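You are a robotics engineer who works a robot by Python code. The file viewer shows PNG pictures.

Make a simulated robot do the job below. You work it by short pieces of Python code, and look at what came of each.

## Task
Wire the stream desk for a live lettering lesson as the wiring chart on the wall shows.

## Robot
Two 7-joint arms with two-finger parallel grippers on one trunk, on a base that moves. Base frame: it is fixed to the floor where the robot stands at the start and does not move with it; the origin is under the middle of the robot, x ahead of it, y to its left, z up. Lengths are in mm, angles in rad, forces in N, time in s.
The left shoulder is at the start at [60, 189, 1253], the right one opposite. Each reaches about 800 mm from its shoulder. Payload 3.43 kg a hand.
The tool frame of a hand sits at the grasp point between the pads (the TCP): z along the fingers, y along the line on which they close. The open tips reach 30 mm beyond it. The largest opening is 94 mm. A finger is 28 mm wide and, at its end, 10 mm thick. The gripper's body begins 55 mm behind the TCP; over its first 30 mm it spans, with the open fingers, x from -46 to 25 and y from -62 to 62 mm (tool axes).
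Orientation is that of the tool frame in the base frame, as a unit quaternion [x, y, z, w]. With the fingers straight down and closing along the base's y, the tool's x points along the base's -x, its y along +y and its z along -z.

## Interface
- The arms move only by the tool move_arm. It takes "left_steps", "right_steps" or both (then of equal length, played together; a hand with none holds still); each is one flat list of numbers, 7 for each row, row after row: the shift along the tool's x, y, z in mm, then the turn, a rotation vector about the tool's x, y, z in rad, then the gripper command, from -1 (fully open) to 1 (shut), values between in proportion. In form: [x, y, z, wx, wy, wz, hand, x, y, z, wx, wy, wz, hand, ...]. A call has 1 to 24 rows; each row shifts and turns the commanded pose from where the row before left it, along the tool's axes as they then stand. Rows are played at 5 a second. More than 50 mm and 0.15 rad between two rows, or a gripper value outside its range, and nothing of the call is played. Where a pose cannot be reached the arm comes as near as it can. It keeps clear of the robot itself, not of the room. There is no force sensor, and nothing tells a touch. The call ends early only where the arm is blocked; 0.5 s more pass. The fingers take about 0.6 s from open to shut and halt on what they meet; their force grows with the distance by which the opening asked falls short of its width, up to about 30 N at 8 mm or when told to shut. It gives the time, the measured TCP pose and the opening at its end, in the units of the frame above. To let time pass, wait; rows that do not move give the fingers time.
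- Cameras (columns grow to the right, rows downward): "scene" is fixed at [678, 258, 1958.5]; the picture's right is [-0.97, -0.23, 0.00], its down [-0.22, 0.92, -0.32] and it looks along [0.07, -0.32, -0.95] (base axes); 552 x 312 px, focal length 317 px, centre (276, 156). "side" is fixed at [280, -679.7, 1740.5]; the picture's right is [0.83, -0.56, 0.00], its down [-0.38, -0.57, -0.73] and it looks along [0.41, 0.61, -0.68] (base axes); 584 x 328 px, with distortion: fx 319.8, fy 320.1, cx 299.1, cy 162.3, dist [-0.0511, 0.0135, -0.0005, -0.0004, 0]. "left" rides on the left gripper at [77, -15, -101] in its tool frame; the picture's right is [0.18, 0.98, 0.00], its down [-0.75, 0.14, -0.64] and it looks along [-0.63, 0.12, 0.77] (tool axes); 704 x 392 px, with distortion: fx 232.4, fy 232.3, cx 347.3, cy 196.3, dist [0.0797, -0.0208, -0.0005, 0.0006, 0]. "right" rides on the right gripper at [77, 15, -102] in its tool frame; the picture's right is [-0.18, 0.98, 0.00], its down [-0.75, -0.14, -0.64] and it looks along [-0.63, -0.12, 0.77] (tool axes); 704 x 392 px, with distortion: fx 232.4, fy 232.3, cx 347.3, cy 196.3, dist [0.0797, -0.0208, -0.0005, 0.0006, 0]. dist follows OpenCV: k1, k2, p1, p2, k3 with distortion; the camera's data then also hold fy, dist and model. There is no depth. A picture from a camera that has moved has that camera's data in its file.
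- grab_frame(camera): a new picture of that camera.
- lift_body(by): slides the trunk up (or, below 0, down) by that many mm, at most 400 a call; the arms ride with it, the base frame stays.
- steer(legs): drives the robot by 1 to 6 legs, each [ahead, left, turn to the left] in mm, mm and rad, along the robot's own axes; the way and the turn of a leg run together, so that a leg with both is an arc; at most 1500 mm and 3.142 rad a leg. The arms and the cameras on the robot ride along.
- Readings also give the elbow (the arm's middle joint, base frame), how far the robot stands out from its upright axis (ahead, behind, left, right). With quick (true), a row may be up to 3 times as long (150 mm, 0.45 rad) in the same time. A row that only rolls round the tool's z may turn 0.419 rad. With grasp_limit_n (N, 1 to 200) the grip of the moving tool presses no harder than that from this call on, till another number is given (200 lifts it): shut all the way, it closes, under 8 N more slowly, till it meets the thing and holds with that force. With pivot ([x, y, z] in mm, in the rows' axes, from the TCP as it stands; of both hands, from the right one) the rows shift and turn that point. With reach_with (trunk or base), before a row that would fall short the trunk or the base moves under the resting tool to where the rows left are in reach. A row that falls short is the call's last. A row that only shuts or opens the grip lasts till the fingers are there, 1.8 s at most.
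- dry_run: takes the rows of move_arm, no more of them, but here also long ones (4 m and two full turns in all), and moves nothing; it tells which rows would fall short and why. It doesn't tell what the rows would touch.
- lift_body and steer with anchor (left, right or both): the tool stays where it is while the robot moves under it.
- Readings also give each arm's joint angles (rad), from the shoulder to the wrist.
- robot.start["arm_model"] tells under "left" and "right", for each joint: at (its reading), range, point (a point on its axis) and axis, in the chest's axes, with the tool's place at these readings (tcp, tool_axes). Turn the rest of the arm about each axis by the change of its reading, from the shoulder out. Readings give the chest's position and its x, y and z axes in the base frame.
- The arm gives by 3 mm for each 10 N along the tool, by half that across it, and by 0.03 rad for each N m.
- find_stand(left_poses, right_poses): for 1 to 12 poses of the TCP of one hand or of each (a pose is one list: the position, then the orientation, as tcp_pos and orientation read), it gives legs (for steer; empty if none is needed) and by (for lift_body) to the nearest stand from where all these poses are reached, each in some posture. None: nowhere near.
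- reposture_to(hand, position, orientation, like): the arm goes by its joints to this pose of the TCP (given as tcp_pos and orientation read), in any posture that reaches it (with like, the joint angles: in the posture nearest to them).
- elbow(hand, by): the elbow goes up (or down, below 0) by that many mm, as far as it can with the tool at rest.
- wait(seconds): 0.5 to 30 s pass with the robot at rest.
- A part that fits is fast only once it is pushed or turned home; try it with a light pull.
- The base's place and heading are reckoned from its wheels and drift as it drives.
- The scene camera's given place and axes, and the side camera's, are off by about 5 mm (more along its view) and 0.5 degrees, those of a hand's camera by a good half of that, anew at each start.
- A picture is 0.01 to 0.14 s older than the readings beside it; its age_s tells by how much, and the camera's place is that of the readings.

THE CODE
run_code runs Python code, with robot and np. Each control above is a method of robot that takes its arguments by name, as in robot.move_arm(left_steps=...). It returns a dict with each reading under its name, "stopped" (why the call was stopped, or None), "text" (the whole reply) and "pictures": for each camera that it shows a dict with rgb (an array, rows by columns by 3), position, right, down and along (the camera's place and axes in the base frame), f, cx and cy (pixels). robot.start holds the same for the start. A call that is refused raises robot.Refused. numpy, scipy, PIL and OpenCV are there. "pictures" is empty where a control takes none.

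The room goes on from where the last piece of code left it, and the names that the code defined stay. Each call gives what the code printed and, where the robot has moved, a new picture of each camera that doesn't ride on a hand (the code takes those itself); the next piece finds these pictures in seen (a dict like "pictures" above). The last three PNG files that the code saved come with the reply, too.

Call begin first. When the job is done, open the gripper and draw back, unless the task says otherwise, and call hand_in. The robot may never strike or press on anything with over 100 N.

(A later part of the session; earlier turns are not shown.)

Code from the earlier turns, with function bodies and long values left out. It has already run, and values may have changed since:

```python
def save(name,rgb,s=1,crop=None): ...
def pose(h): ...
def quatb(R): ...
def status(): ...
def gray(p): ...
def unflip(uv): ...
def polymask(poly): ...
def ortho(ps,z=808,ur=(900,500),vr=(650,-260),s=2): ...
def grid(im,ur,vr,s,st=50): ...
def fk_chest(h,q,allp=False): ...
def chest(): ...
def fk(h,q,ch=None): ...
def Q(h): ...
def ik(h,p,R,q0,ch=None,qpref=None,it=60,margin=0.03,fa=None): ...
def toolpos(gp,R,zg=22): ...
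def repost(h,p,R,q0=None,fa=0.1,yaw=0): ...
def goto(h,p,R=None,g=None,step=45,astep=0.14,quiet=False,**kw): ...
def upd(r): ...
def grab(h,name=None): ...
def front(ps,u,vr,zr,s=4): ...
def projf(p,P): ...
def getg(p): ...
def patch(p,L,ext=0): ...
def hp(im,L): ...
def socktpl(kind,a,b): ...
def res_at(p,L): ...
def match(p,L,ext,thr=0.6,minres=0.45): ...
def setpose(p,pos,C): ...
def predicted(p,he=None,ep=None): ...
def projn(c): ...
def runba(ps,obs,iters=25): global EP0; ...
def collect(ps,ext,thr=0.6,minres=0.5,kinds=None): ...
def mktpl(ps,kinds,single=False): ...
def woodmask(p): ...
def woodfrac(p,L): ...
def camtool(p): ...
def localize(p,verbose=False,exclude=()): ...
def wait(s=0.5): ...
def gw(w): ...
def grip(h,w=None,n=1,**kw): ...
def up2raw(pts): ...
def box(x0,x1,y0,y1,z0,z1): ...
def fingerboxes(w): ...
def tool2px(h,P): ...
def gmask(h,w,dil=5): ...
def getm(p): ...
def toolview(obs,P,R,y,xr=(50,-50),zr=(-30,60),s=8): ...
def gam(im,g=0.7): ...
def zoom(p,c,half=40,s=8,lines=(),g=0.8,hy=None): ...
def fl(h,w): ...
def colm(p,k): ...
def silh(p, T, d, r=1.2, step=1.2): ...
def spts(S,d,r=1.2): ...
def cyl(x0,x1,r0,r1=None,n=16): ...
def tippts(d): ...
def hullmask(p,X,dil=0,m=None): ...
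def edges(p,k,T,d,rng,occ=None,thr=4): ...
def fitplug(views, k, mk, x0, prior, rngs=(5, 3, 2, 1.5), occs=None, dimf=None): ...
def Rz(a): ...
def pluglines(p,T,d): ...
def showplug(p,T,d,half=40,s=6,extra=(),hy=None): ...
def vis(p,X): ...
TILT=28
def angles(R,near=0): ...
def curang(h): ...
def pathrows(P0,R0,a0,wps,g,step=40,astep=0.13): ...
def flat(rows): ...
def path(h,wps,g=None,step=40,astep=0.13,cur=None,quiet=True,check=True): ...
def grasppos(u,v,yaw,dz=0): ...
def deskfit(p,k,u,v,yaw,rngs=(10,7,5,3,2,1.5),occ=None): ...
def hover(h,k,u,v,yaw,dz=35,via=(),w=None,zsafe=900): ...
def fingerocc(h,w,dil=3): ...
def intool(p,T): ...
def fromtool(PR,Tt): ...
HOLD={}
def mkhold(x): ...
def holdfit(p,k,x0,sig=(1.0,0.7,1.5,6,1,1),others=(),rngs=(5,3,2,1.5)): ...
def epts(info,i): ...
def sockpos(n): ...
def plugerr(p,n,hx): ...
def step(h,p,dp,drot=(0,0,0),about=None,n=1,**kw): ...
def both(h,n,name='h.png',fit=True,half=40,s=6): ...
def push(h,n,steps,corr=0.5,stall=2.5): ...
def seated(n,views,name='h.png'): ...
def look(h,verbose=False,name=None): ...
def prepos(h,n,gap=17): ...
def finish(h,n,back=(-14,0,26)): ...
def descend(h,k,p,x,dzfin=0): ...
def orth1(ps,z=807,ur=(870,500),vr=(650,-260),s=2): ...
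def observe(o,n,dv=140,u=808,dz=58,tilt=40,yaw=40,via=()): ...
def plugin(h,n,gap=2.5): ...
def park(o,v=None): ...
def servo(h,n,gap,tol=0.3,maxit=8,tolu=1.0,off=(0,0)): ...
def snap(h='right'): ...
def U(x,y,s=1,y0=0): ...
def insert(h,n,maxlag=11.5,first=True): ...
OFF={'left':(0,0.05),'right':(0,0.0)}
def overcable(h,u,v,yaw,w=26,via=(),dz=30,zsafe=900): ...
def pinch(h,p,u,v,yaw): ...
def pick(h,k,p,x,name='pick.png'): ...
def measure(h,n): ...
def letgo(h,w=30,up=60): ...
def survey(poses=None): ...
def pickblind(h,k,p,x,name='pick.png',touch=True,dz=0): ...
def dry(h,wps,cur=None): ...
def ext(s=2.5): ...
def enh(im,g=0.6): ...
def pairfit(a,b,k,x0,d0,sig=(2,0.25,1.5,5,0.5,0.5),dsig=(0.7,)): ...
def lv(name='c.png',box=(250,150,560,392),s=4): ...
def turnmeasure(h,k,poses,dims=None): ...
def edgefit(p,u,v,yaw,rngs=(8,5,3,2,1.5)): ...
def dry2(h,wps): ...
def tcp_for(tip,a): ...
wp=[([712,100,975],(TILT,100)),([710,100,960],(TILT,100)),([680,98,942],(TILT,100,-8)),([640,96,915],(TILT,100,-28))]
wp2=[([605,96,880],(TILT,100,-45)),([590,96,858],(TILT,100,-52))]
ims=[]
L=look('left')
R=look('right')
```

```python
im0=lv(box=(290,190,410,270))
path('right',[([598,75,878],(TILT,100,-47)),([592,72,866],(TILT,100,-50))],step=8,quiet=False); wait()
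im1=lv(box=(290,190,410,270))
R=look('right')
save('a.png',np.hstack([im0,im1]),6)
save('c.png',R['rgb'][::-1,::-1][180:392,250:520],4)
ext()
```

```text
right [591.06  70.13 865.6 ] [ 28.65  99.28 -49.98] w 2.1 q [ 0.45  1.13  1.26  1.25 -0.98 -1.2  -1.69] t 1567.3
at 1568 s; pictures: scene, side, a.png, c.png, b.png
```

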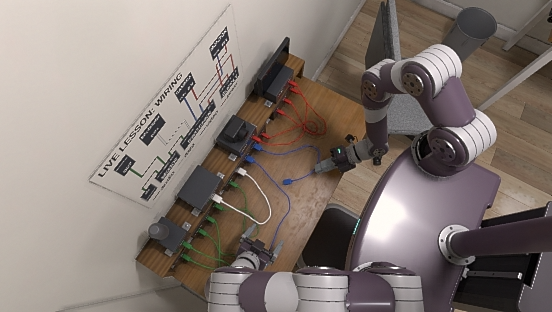

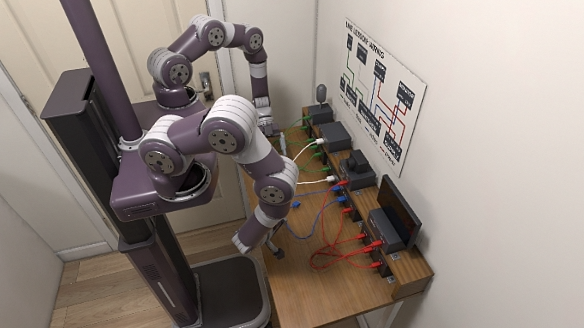

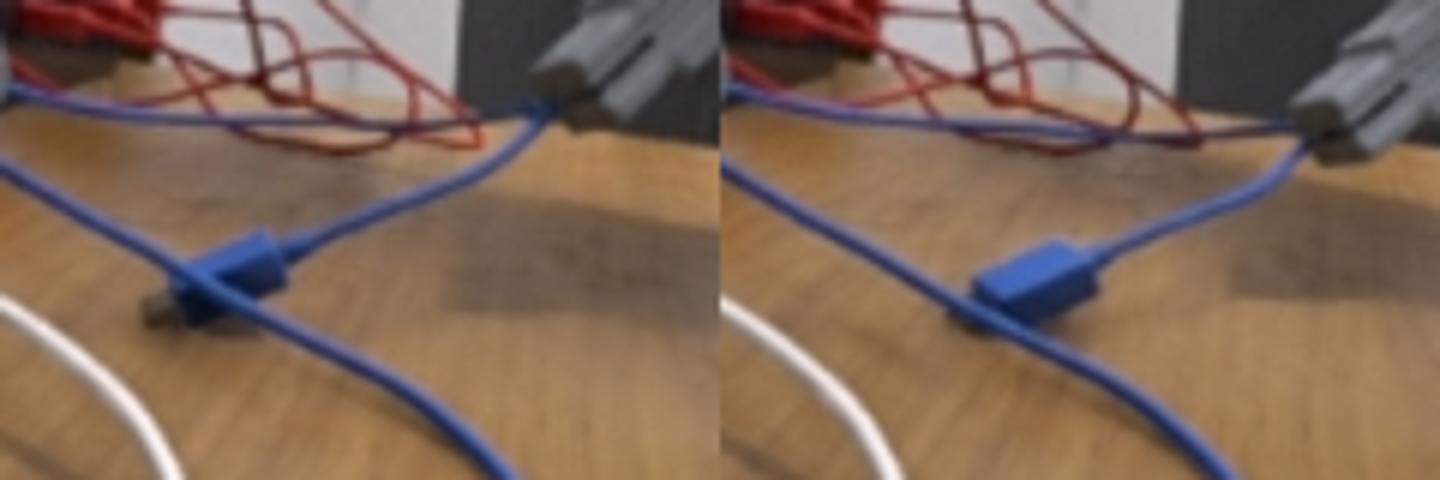

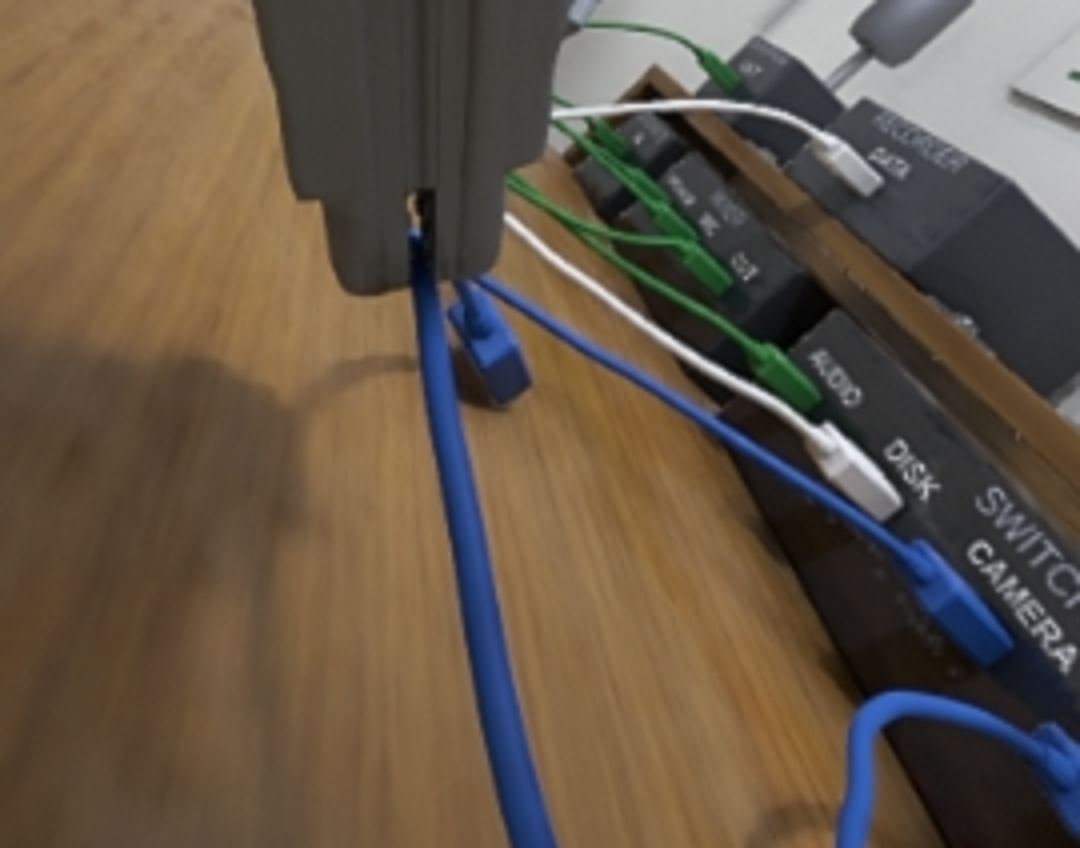

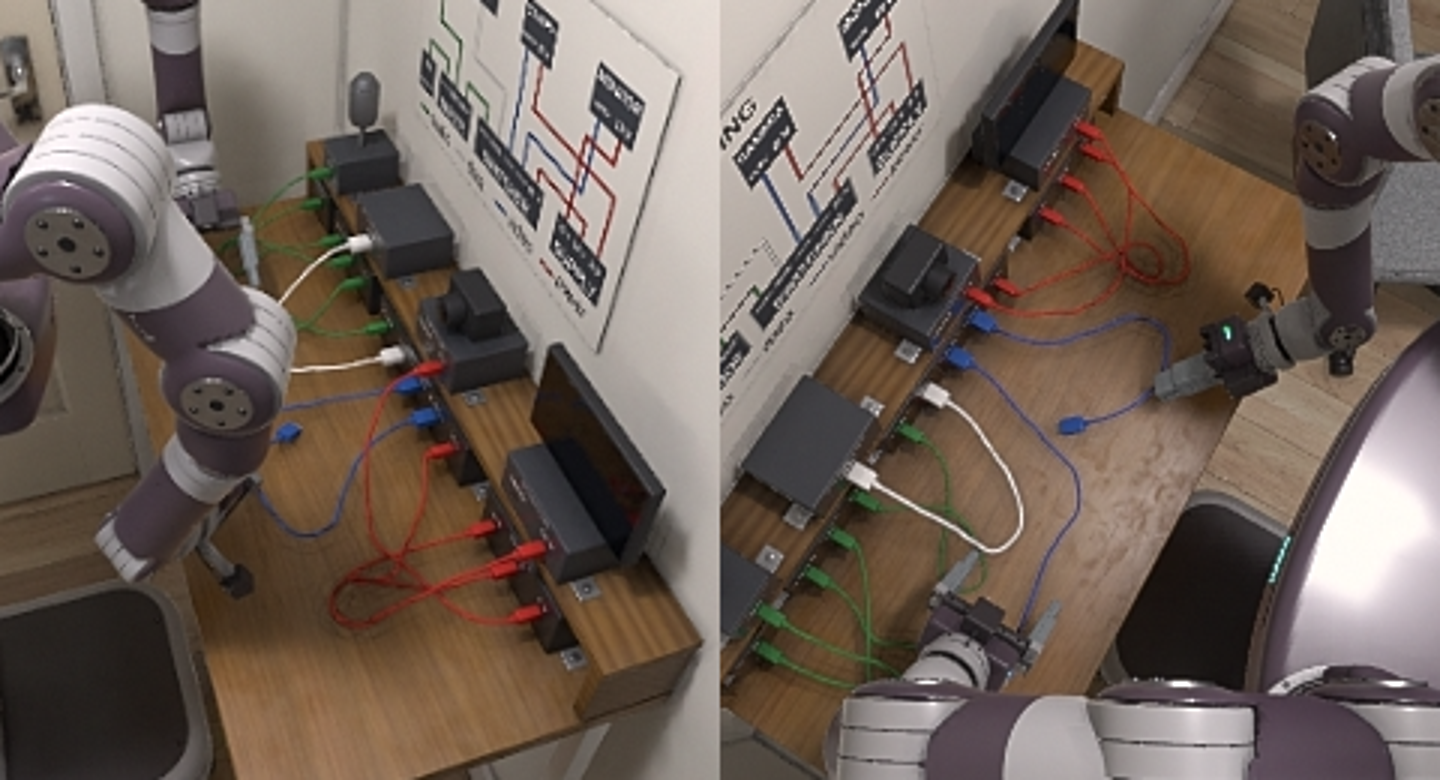

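```python
path('right',[([588,52,862],(TILT,100,-52)),([586,52,848],(TILT,100,-52))],step=7,quiet=False); wait()
im1=lv(box=(300,190,420,270))
R=look('right')
save('a.png',im1,8)
save('c.png',R['rgb'][::-1,::-1][180:392,250:520],4)
ext()
```

```text
right [586.01  54.56 848.4 ] [ 27.55 100.43 -52.07] w 2.1 q [ 0.59  1.22  1.23  1.17 -1.11 -1.16 -1.73] t 1569.3
at 1570 s; pictures: scene, side, a.png, c.png, b.png
```

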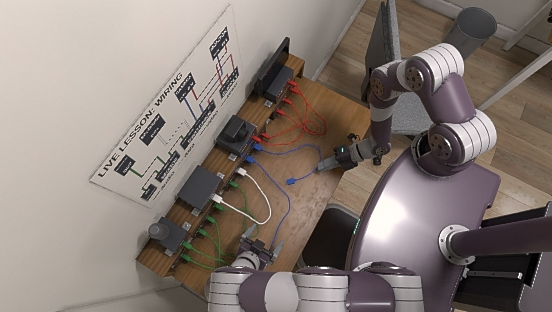

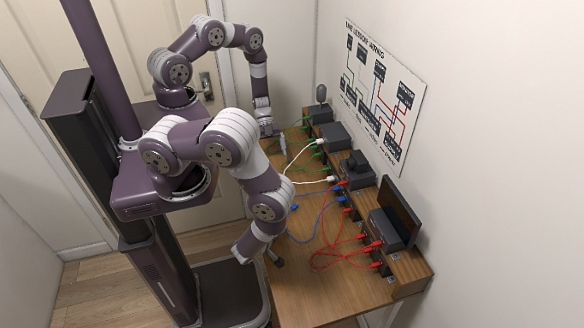

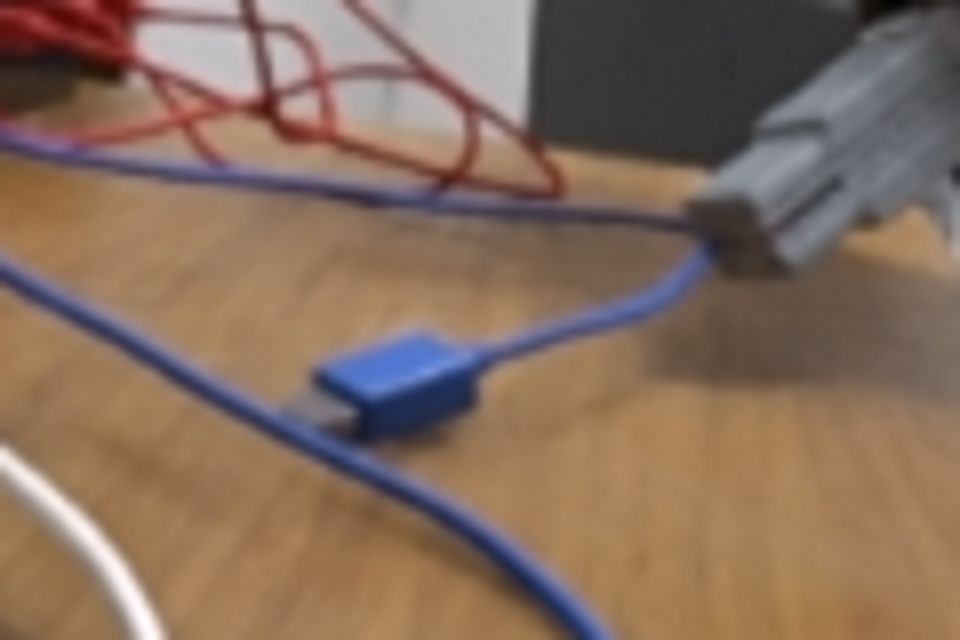

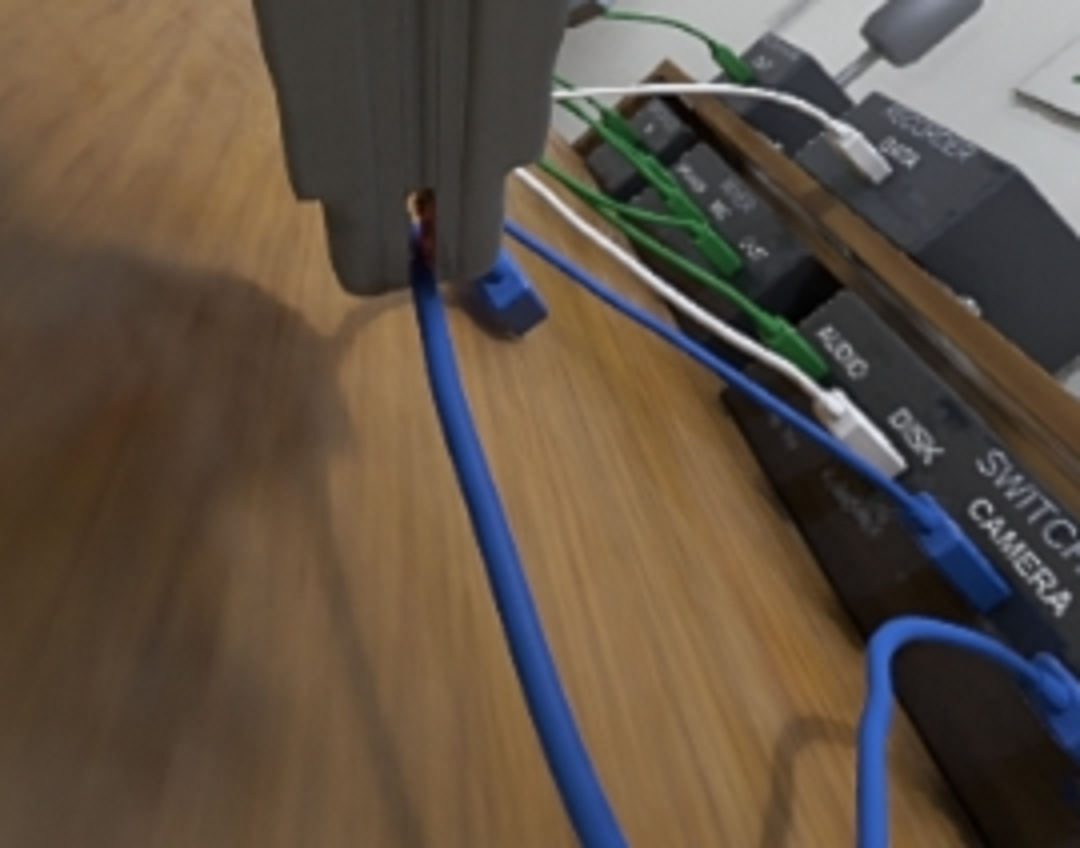

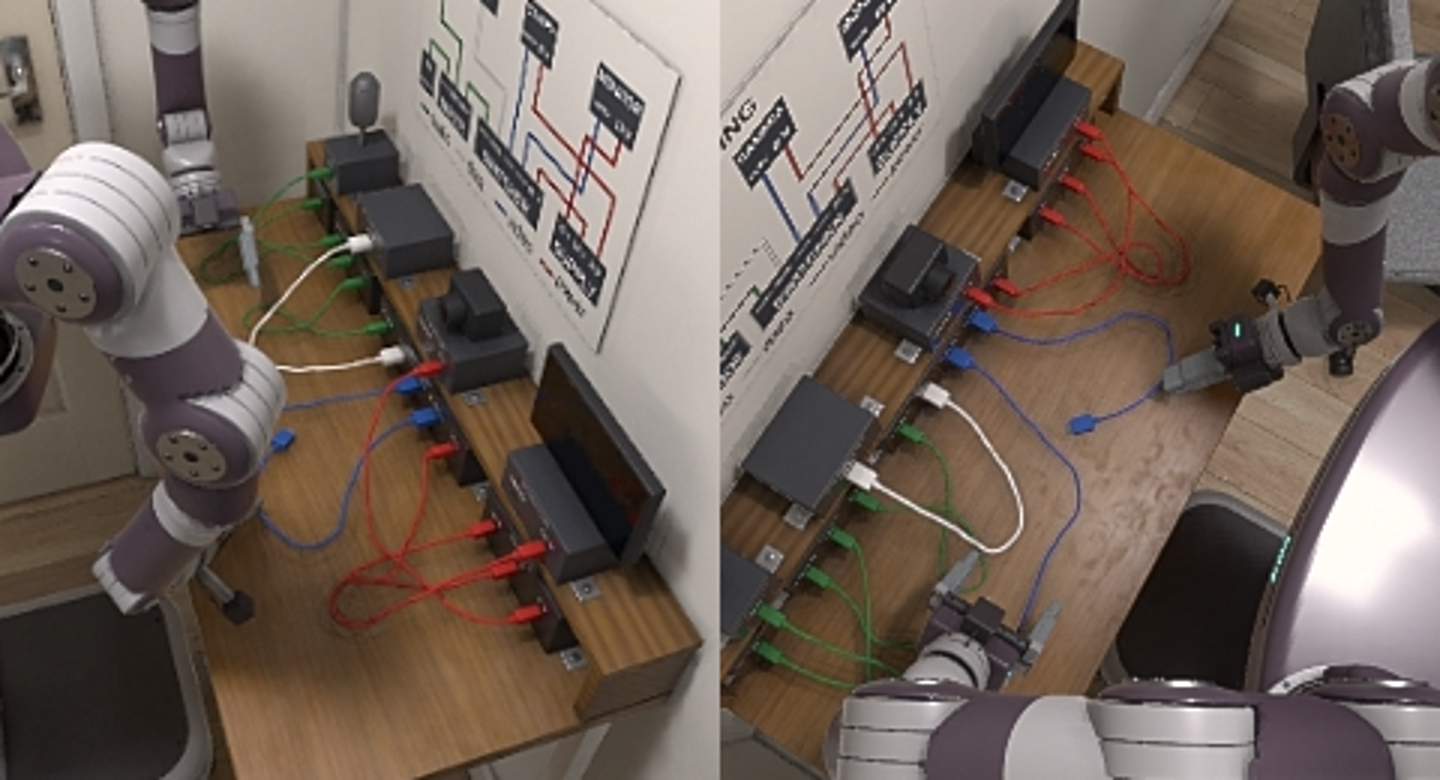

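```python
im0=lv(box=(300,190,420,270))
grip('right',10); wait()
im1=lv(box=(300,190,420,270))
R=look('right')
save('a.png',np.hstack([im0,im1]),6)
save('c.png',R['rgb'][::-1,::-1][180:392,250:520],4)
ext()
```

```text
at 1571 s; pictures: scene, side, a.png, c.png, b.png
```

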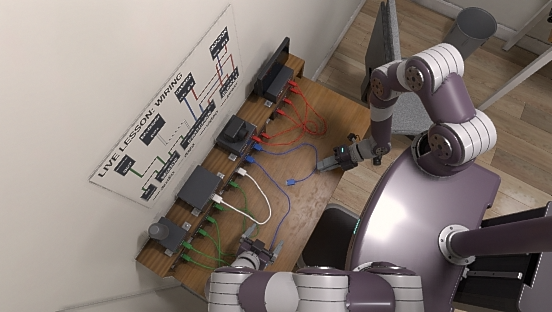

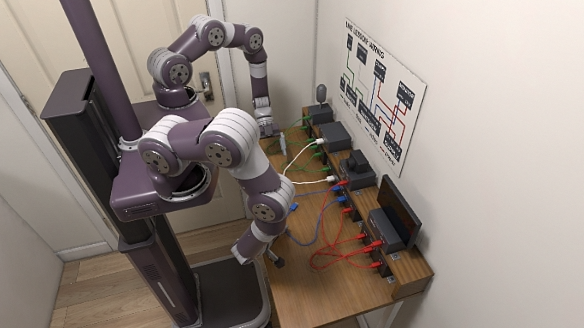

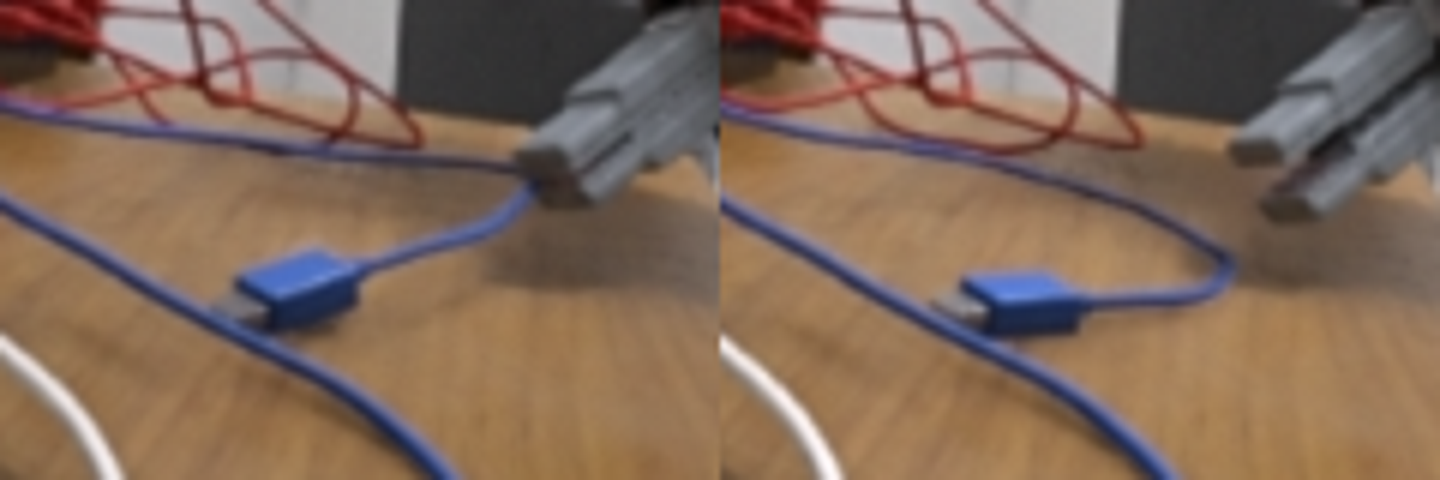

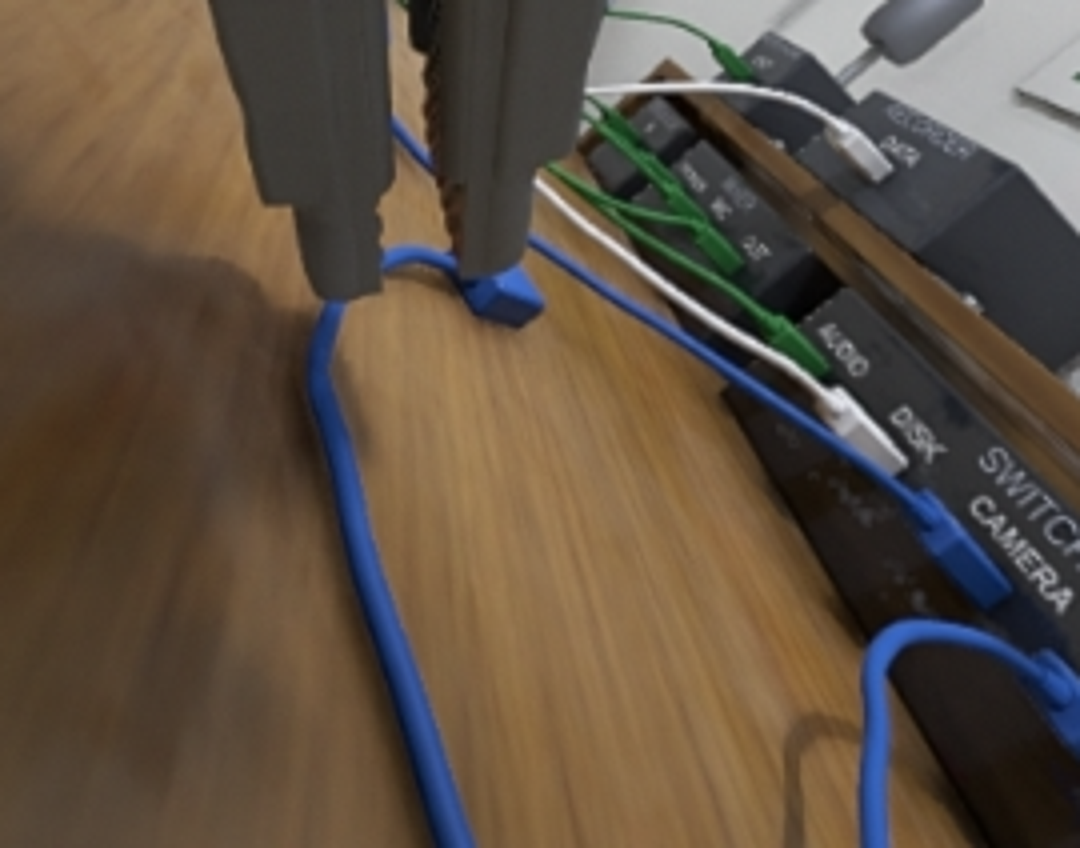

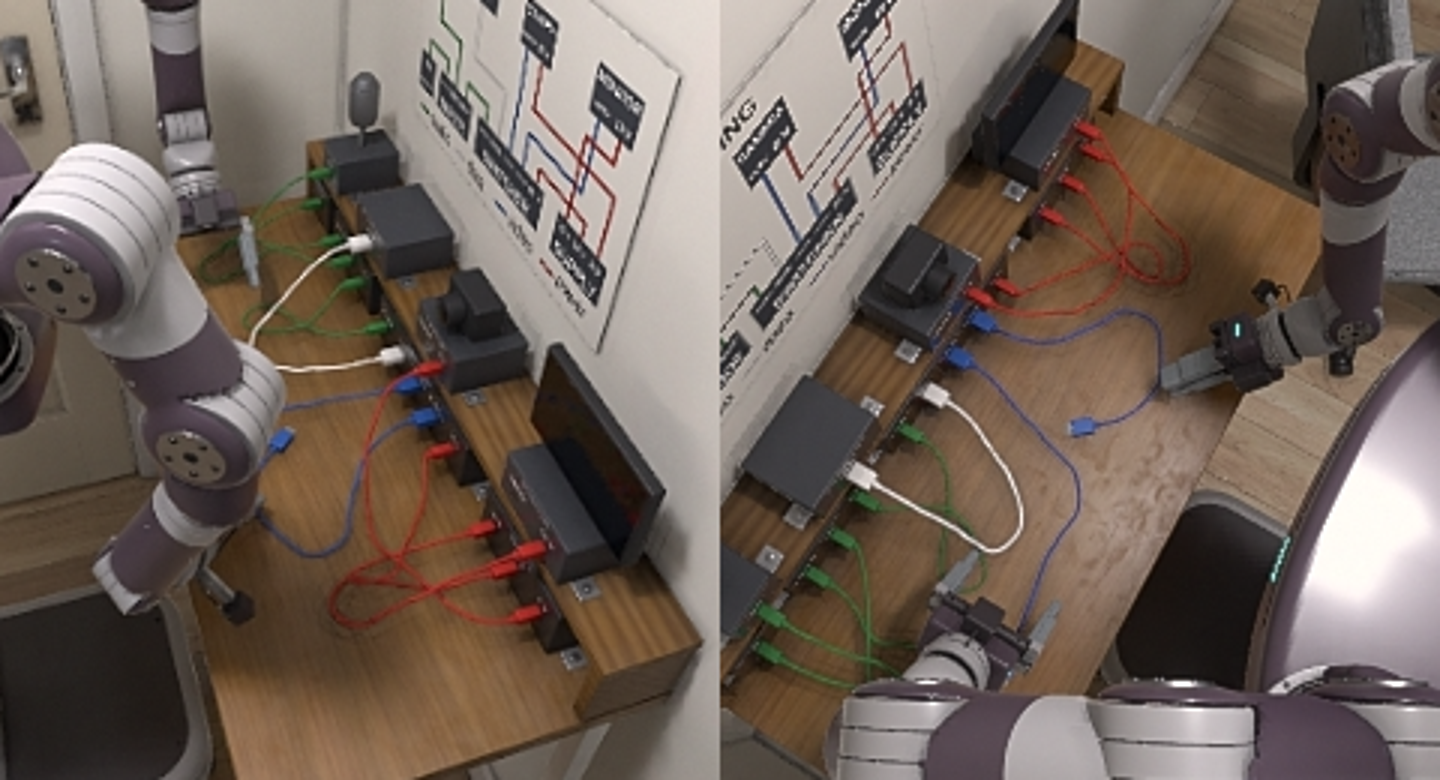

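```python
path('right',[([588,54,900],(TILT,100,-50)),([625,95,920],(TILT,60,0))],g=gw(34),step=20,quiet=False); wait()
R=look('right')
save('a.png',R['rgb'][::-1,::-1],2)
save('c.png',orth1([R],z=812,ur=(800,520),vr=(300,-50),s=3))
```

```text
right [626.2   95.36 919.4 ] [27.99 59.87  0.09] w 34.2 q [-0.01  0.77  0.91  1.74 -0.7  -0.67 -0.39] t 1573.7
at 1574 s; pictures: scene, side, a.png, c.png
```

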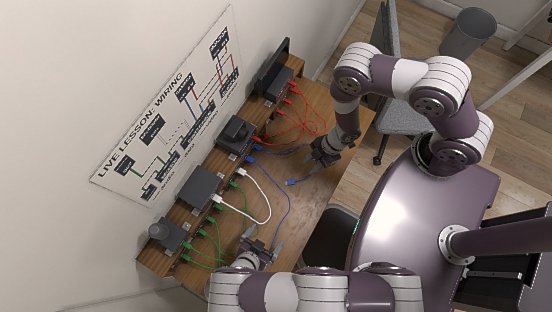

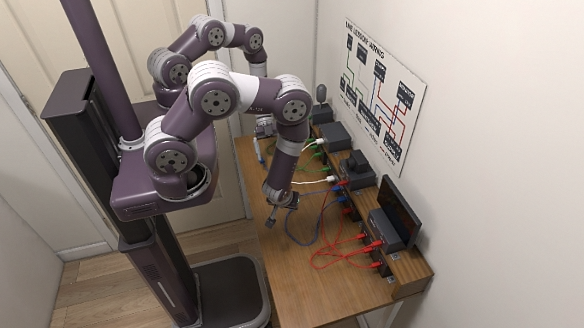

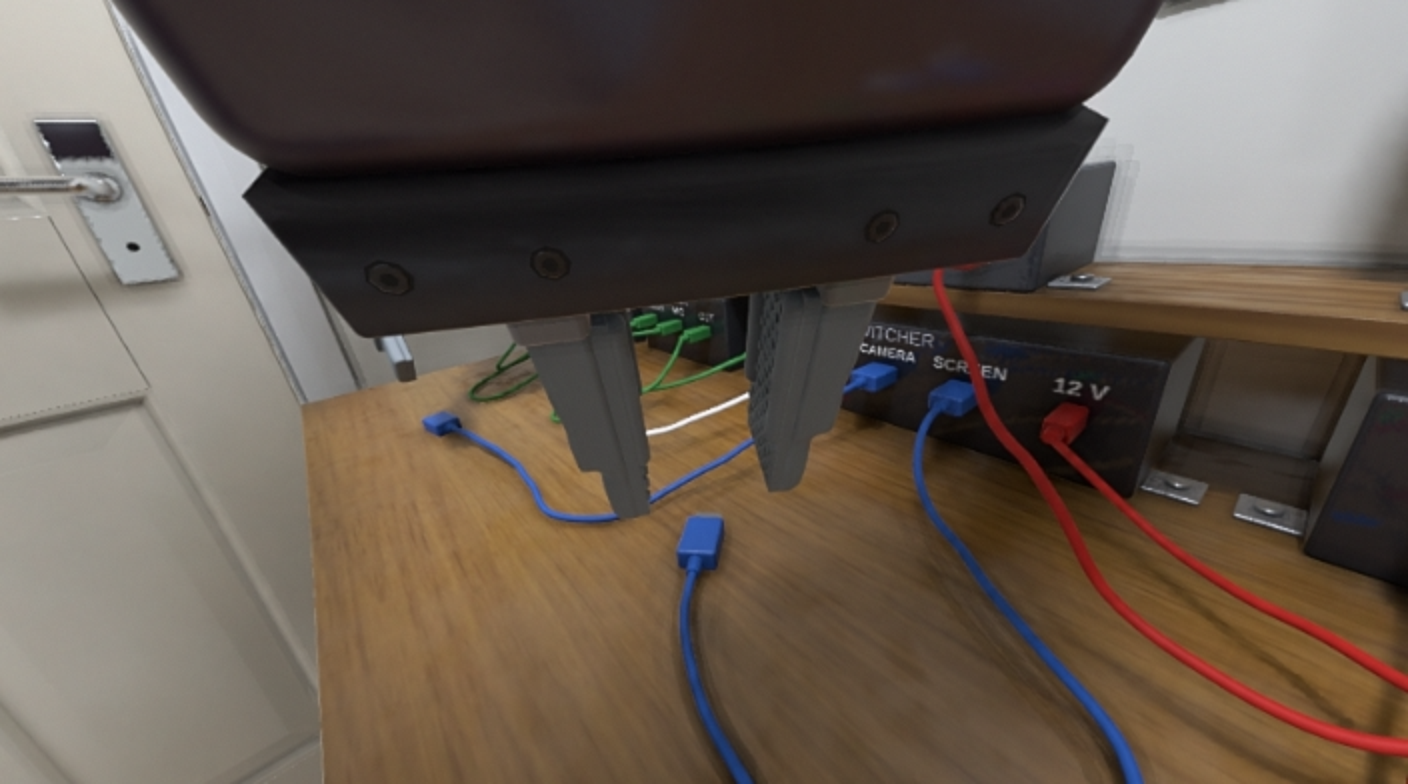

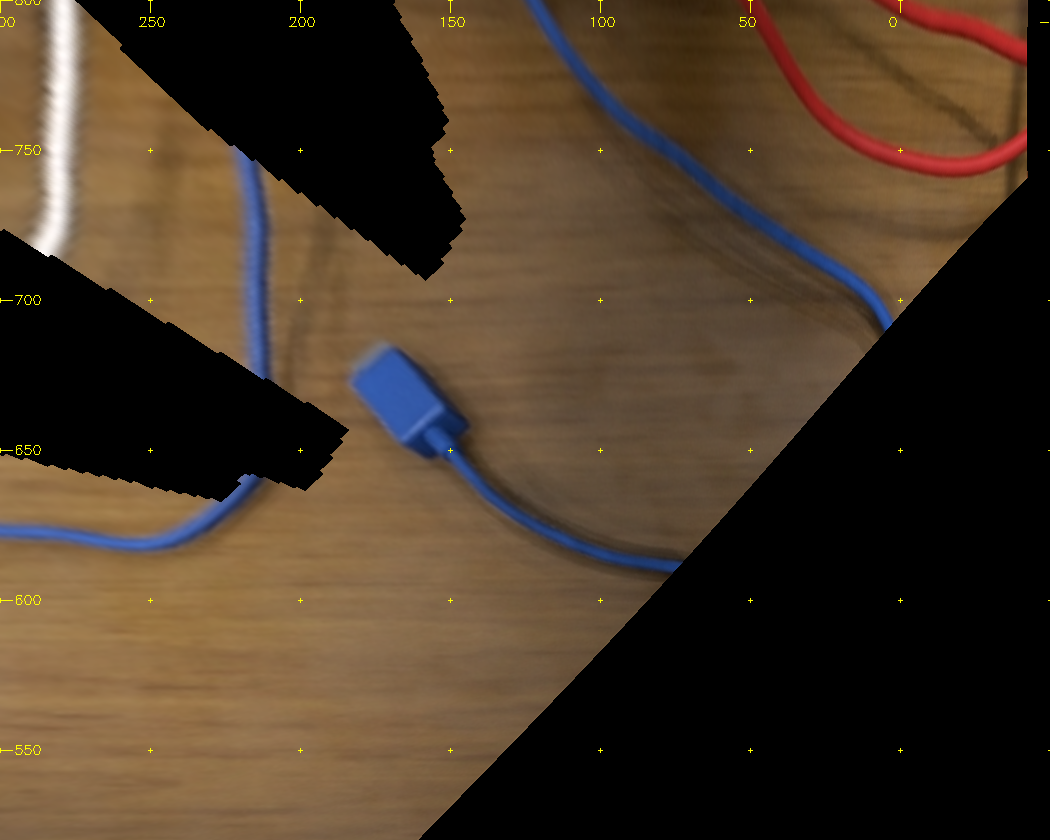

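```python
x,T,info=deskfit(R,'h',677,175,42)
p,x=hover('right','h',x[0],x[1],x[2],w=34)
```

```text
desk fit [678.   175.39  40.4  808.63] [52] 0.18 [0.23 0.25 0.69 0.15]
right [653.45 152.06 869.8 ] [28.4  40.32  0.07] w 34.2 q [-0.34  0.95  0.91  1.53 -0.25 -0.73 -0.13] t 1575.5
desk fit [676.44 174.62  39.63 808.54] [88] 0.14 [0.17 0.15 0.28 0.14]
at 1576 s; pictures: scene, side, h.png
```

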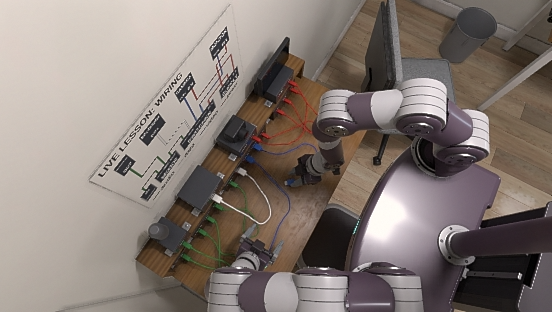

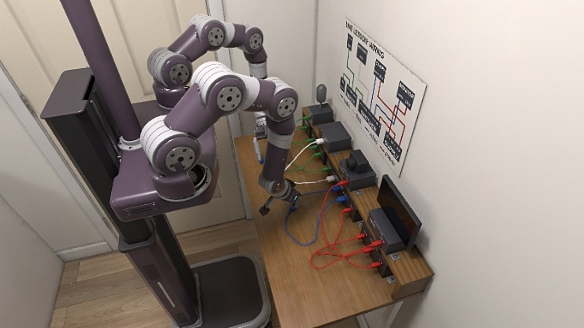

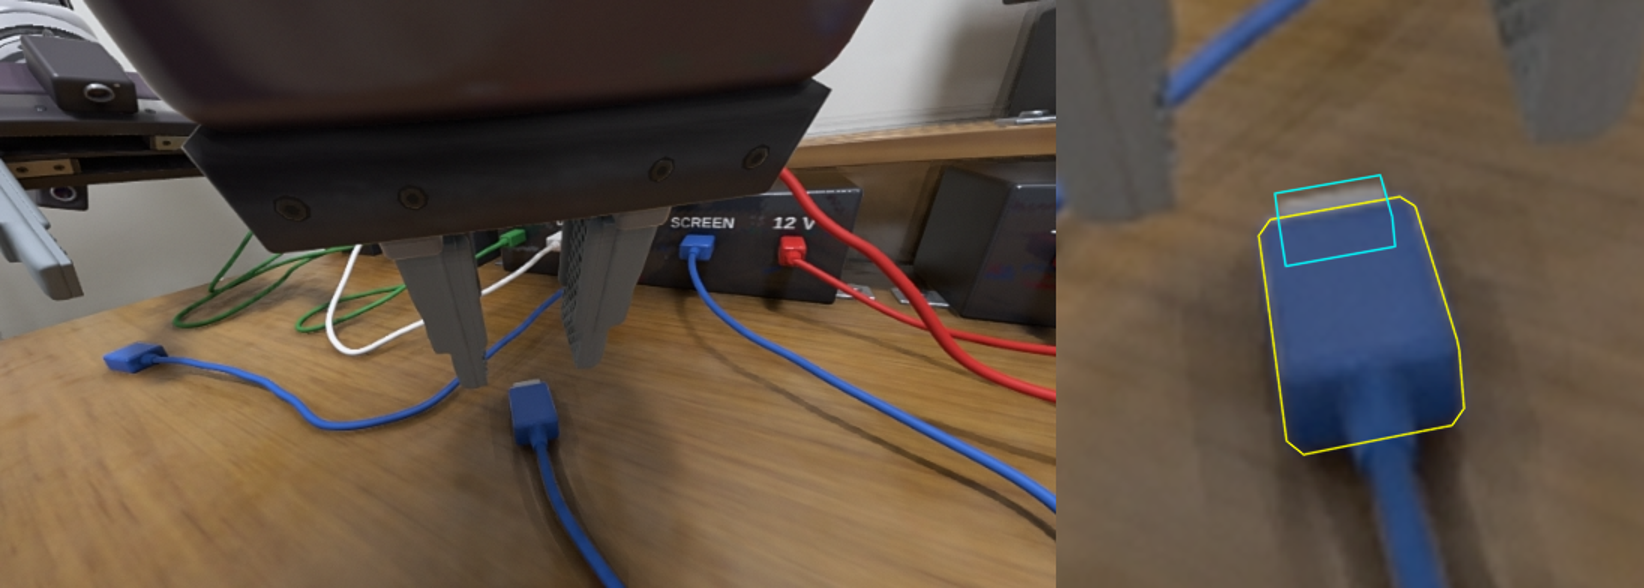

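```python
pick('right','h',p,x)
```

```text
desk fit [675.96 175.26  39.03 808.52] [86] 0.17 [0.19 0.16 0.29 0.14]
to go (along, left, up) [ 1.08 -0.17 -7.02]
reading vs touch -1.2
desk fit [677.94 175.27  39.9  808.51] [83] 0.2 [0.21 0.17 0.3  0.14]
left over [ 1.37 -1.51  1.  ] yaw 0.9
reading vs touch 0.1
desk fit [676.85 176.1   39.87 808.57] [83] 0.18 [0.22 0.17 0.32 0.14]
left over [ 1.39 -1.    1.  ] yaw 0.5
closed 19.0 hold [ 33.43   0.85 -24.99   0.     0.     0.  ]
at 1582 s; pictures: scene, side, pick.png
```

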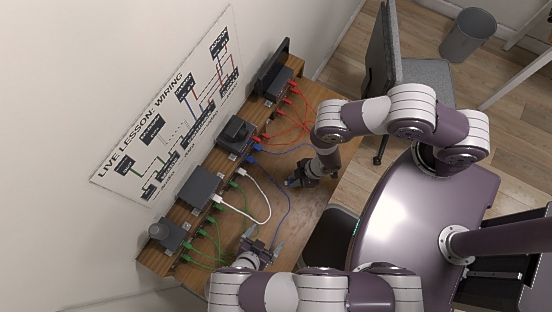

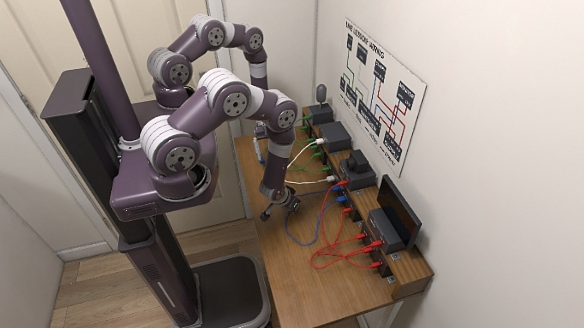

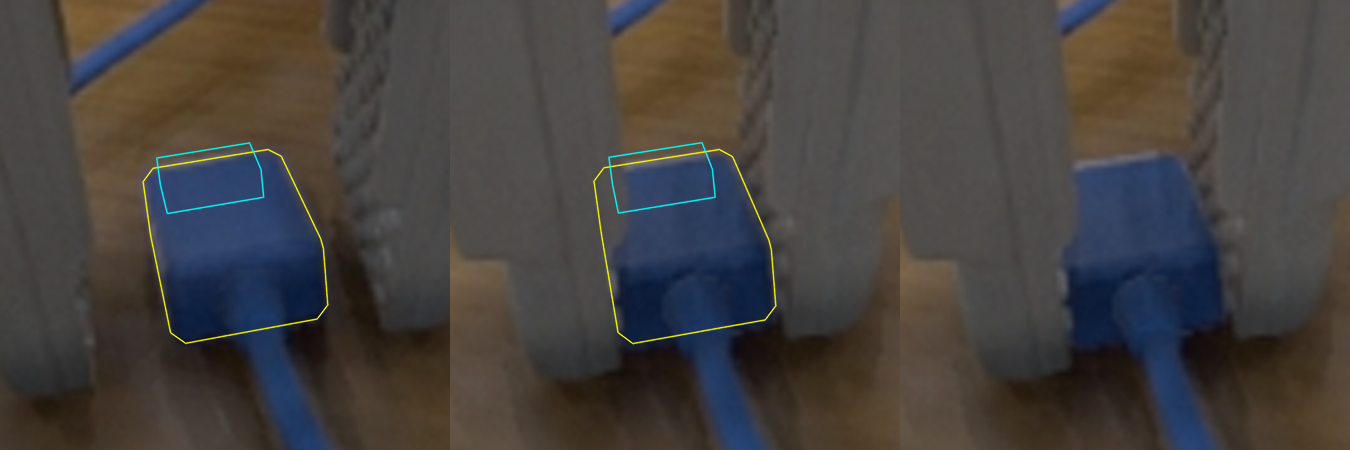

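```python
path('left',[([640,400,980],(45,-80))],step=25)
P=pose('right')[0]
path('right',[(P+[0,0,50],(TILT,40)),([675,80,935],(TILT,25)),([715,-10,965],(TILT,12))],step=16,quiet=False); wait()
R=look('right'); L=look('left')
save('a.png',np.vstack([L['rgb'][::-1,::-1],R['rgb'][::-1,::-1]]),1.6)
ext()
```

```text
right [714.51 -11.31 965.1 ] [28.05 11.96 -0.14] w 18.5 q [ 0.15  0.63  0.83  1.76 -0.3  -0.56 -0.05] t 1586.9
at 1587 s; pictures: scene, side, a.png, b.png
```

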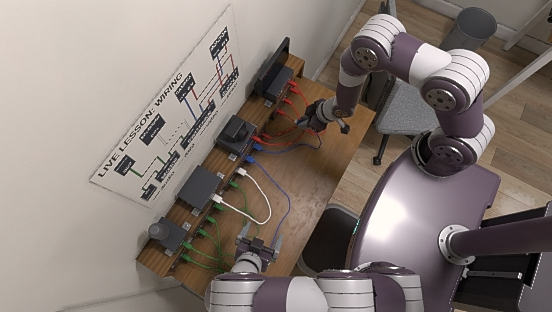

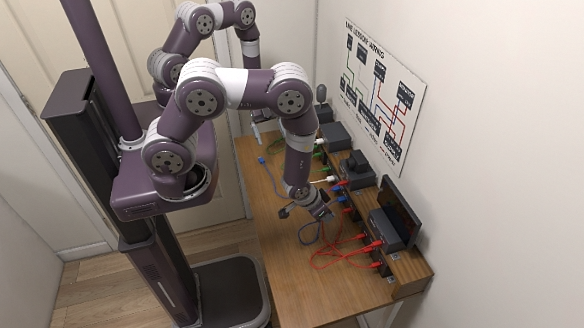

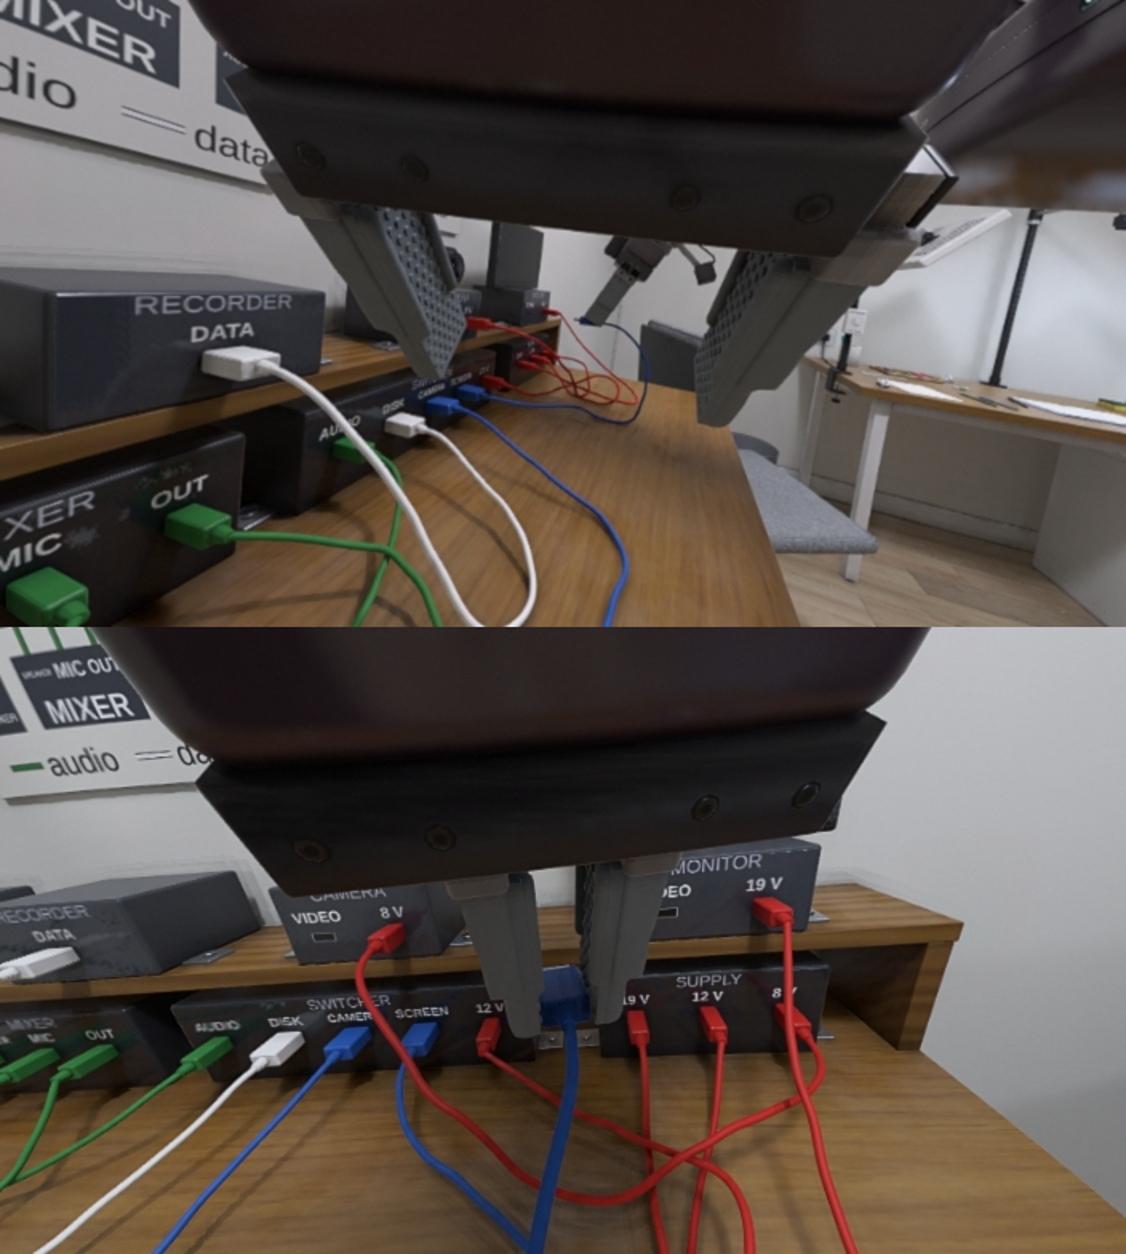

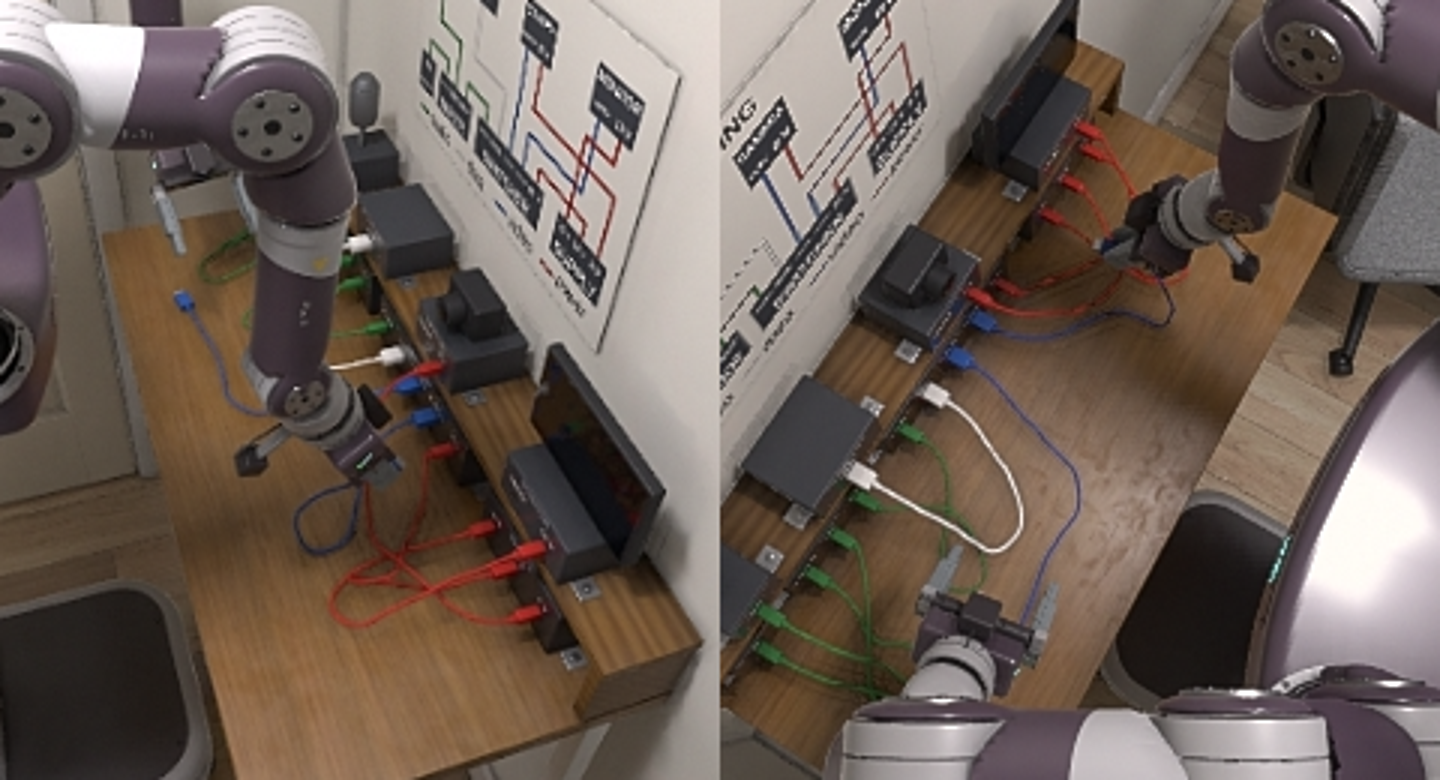

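```python
path('right',[([776,-83,967],(TILT,12))],step=14,quiet=False)
observe('left','MON_VID',dv=135,dz=56,u=788,via=[([680,250,1020],(42,-55))])
R=look('right'); L=look('left')
save('a.png',np.vstack([L['rgb'][::-1,::-1],R['rgb'][::-1,::-1]]),1.6)
ext()
print(OFF, HOLD)
```

```text
right [776.28 -83.67 967.4 ] [28.05 11.96 -0.14] w 18.5 q [ 0.33  0.8   0.6   1.61 -0.7  -0.38  0.18] t 1589.6
left [786.23  63.76 988.6 ] [ 39.8  -40.2   -0.14] w 0.1 q [-0.62  0.85  0.65  1.28 -0.18 -0.34  0.1 ] t 1592.9
{'left': (0, 0.05), 'right': (0, 0.0)} {'left': array([ 32.32,   0.3 , -25.19,   3.73,  -0.  ,   0.  ]), 'right': array([ 33.43,   0.85, -24.99,   0.  ,   0.  ,   0.  ])}
at 1593 s; pictures: scene, side, a.png, b.png
```

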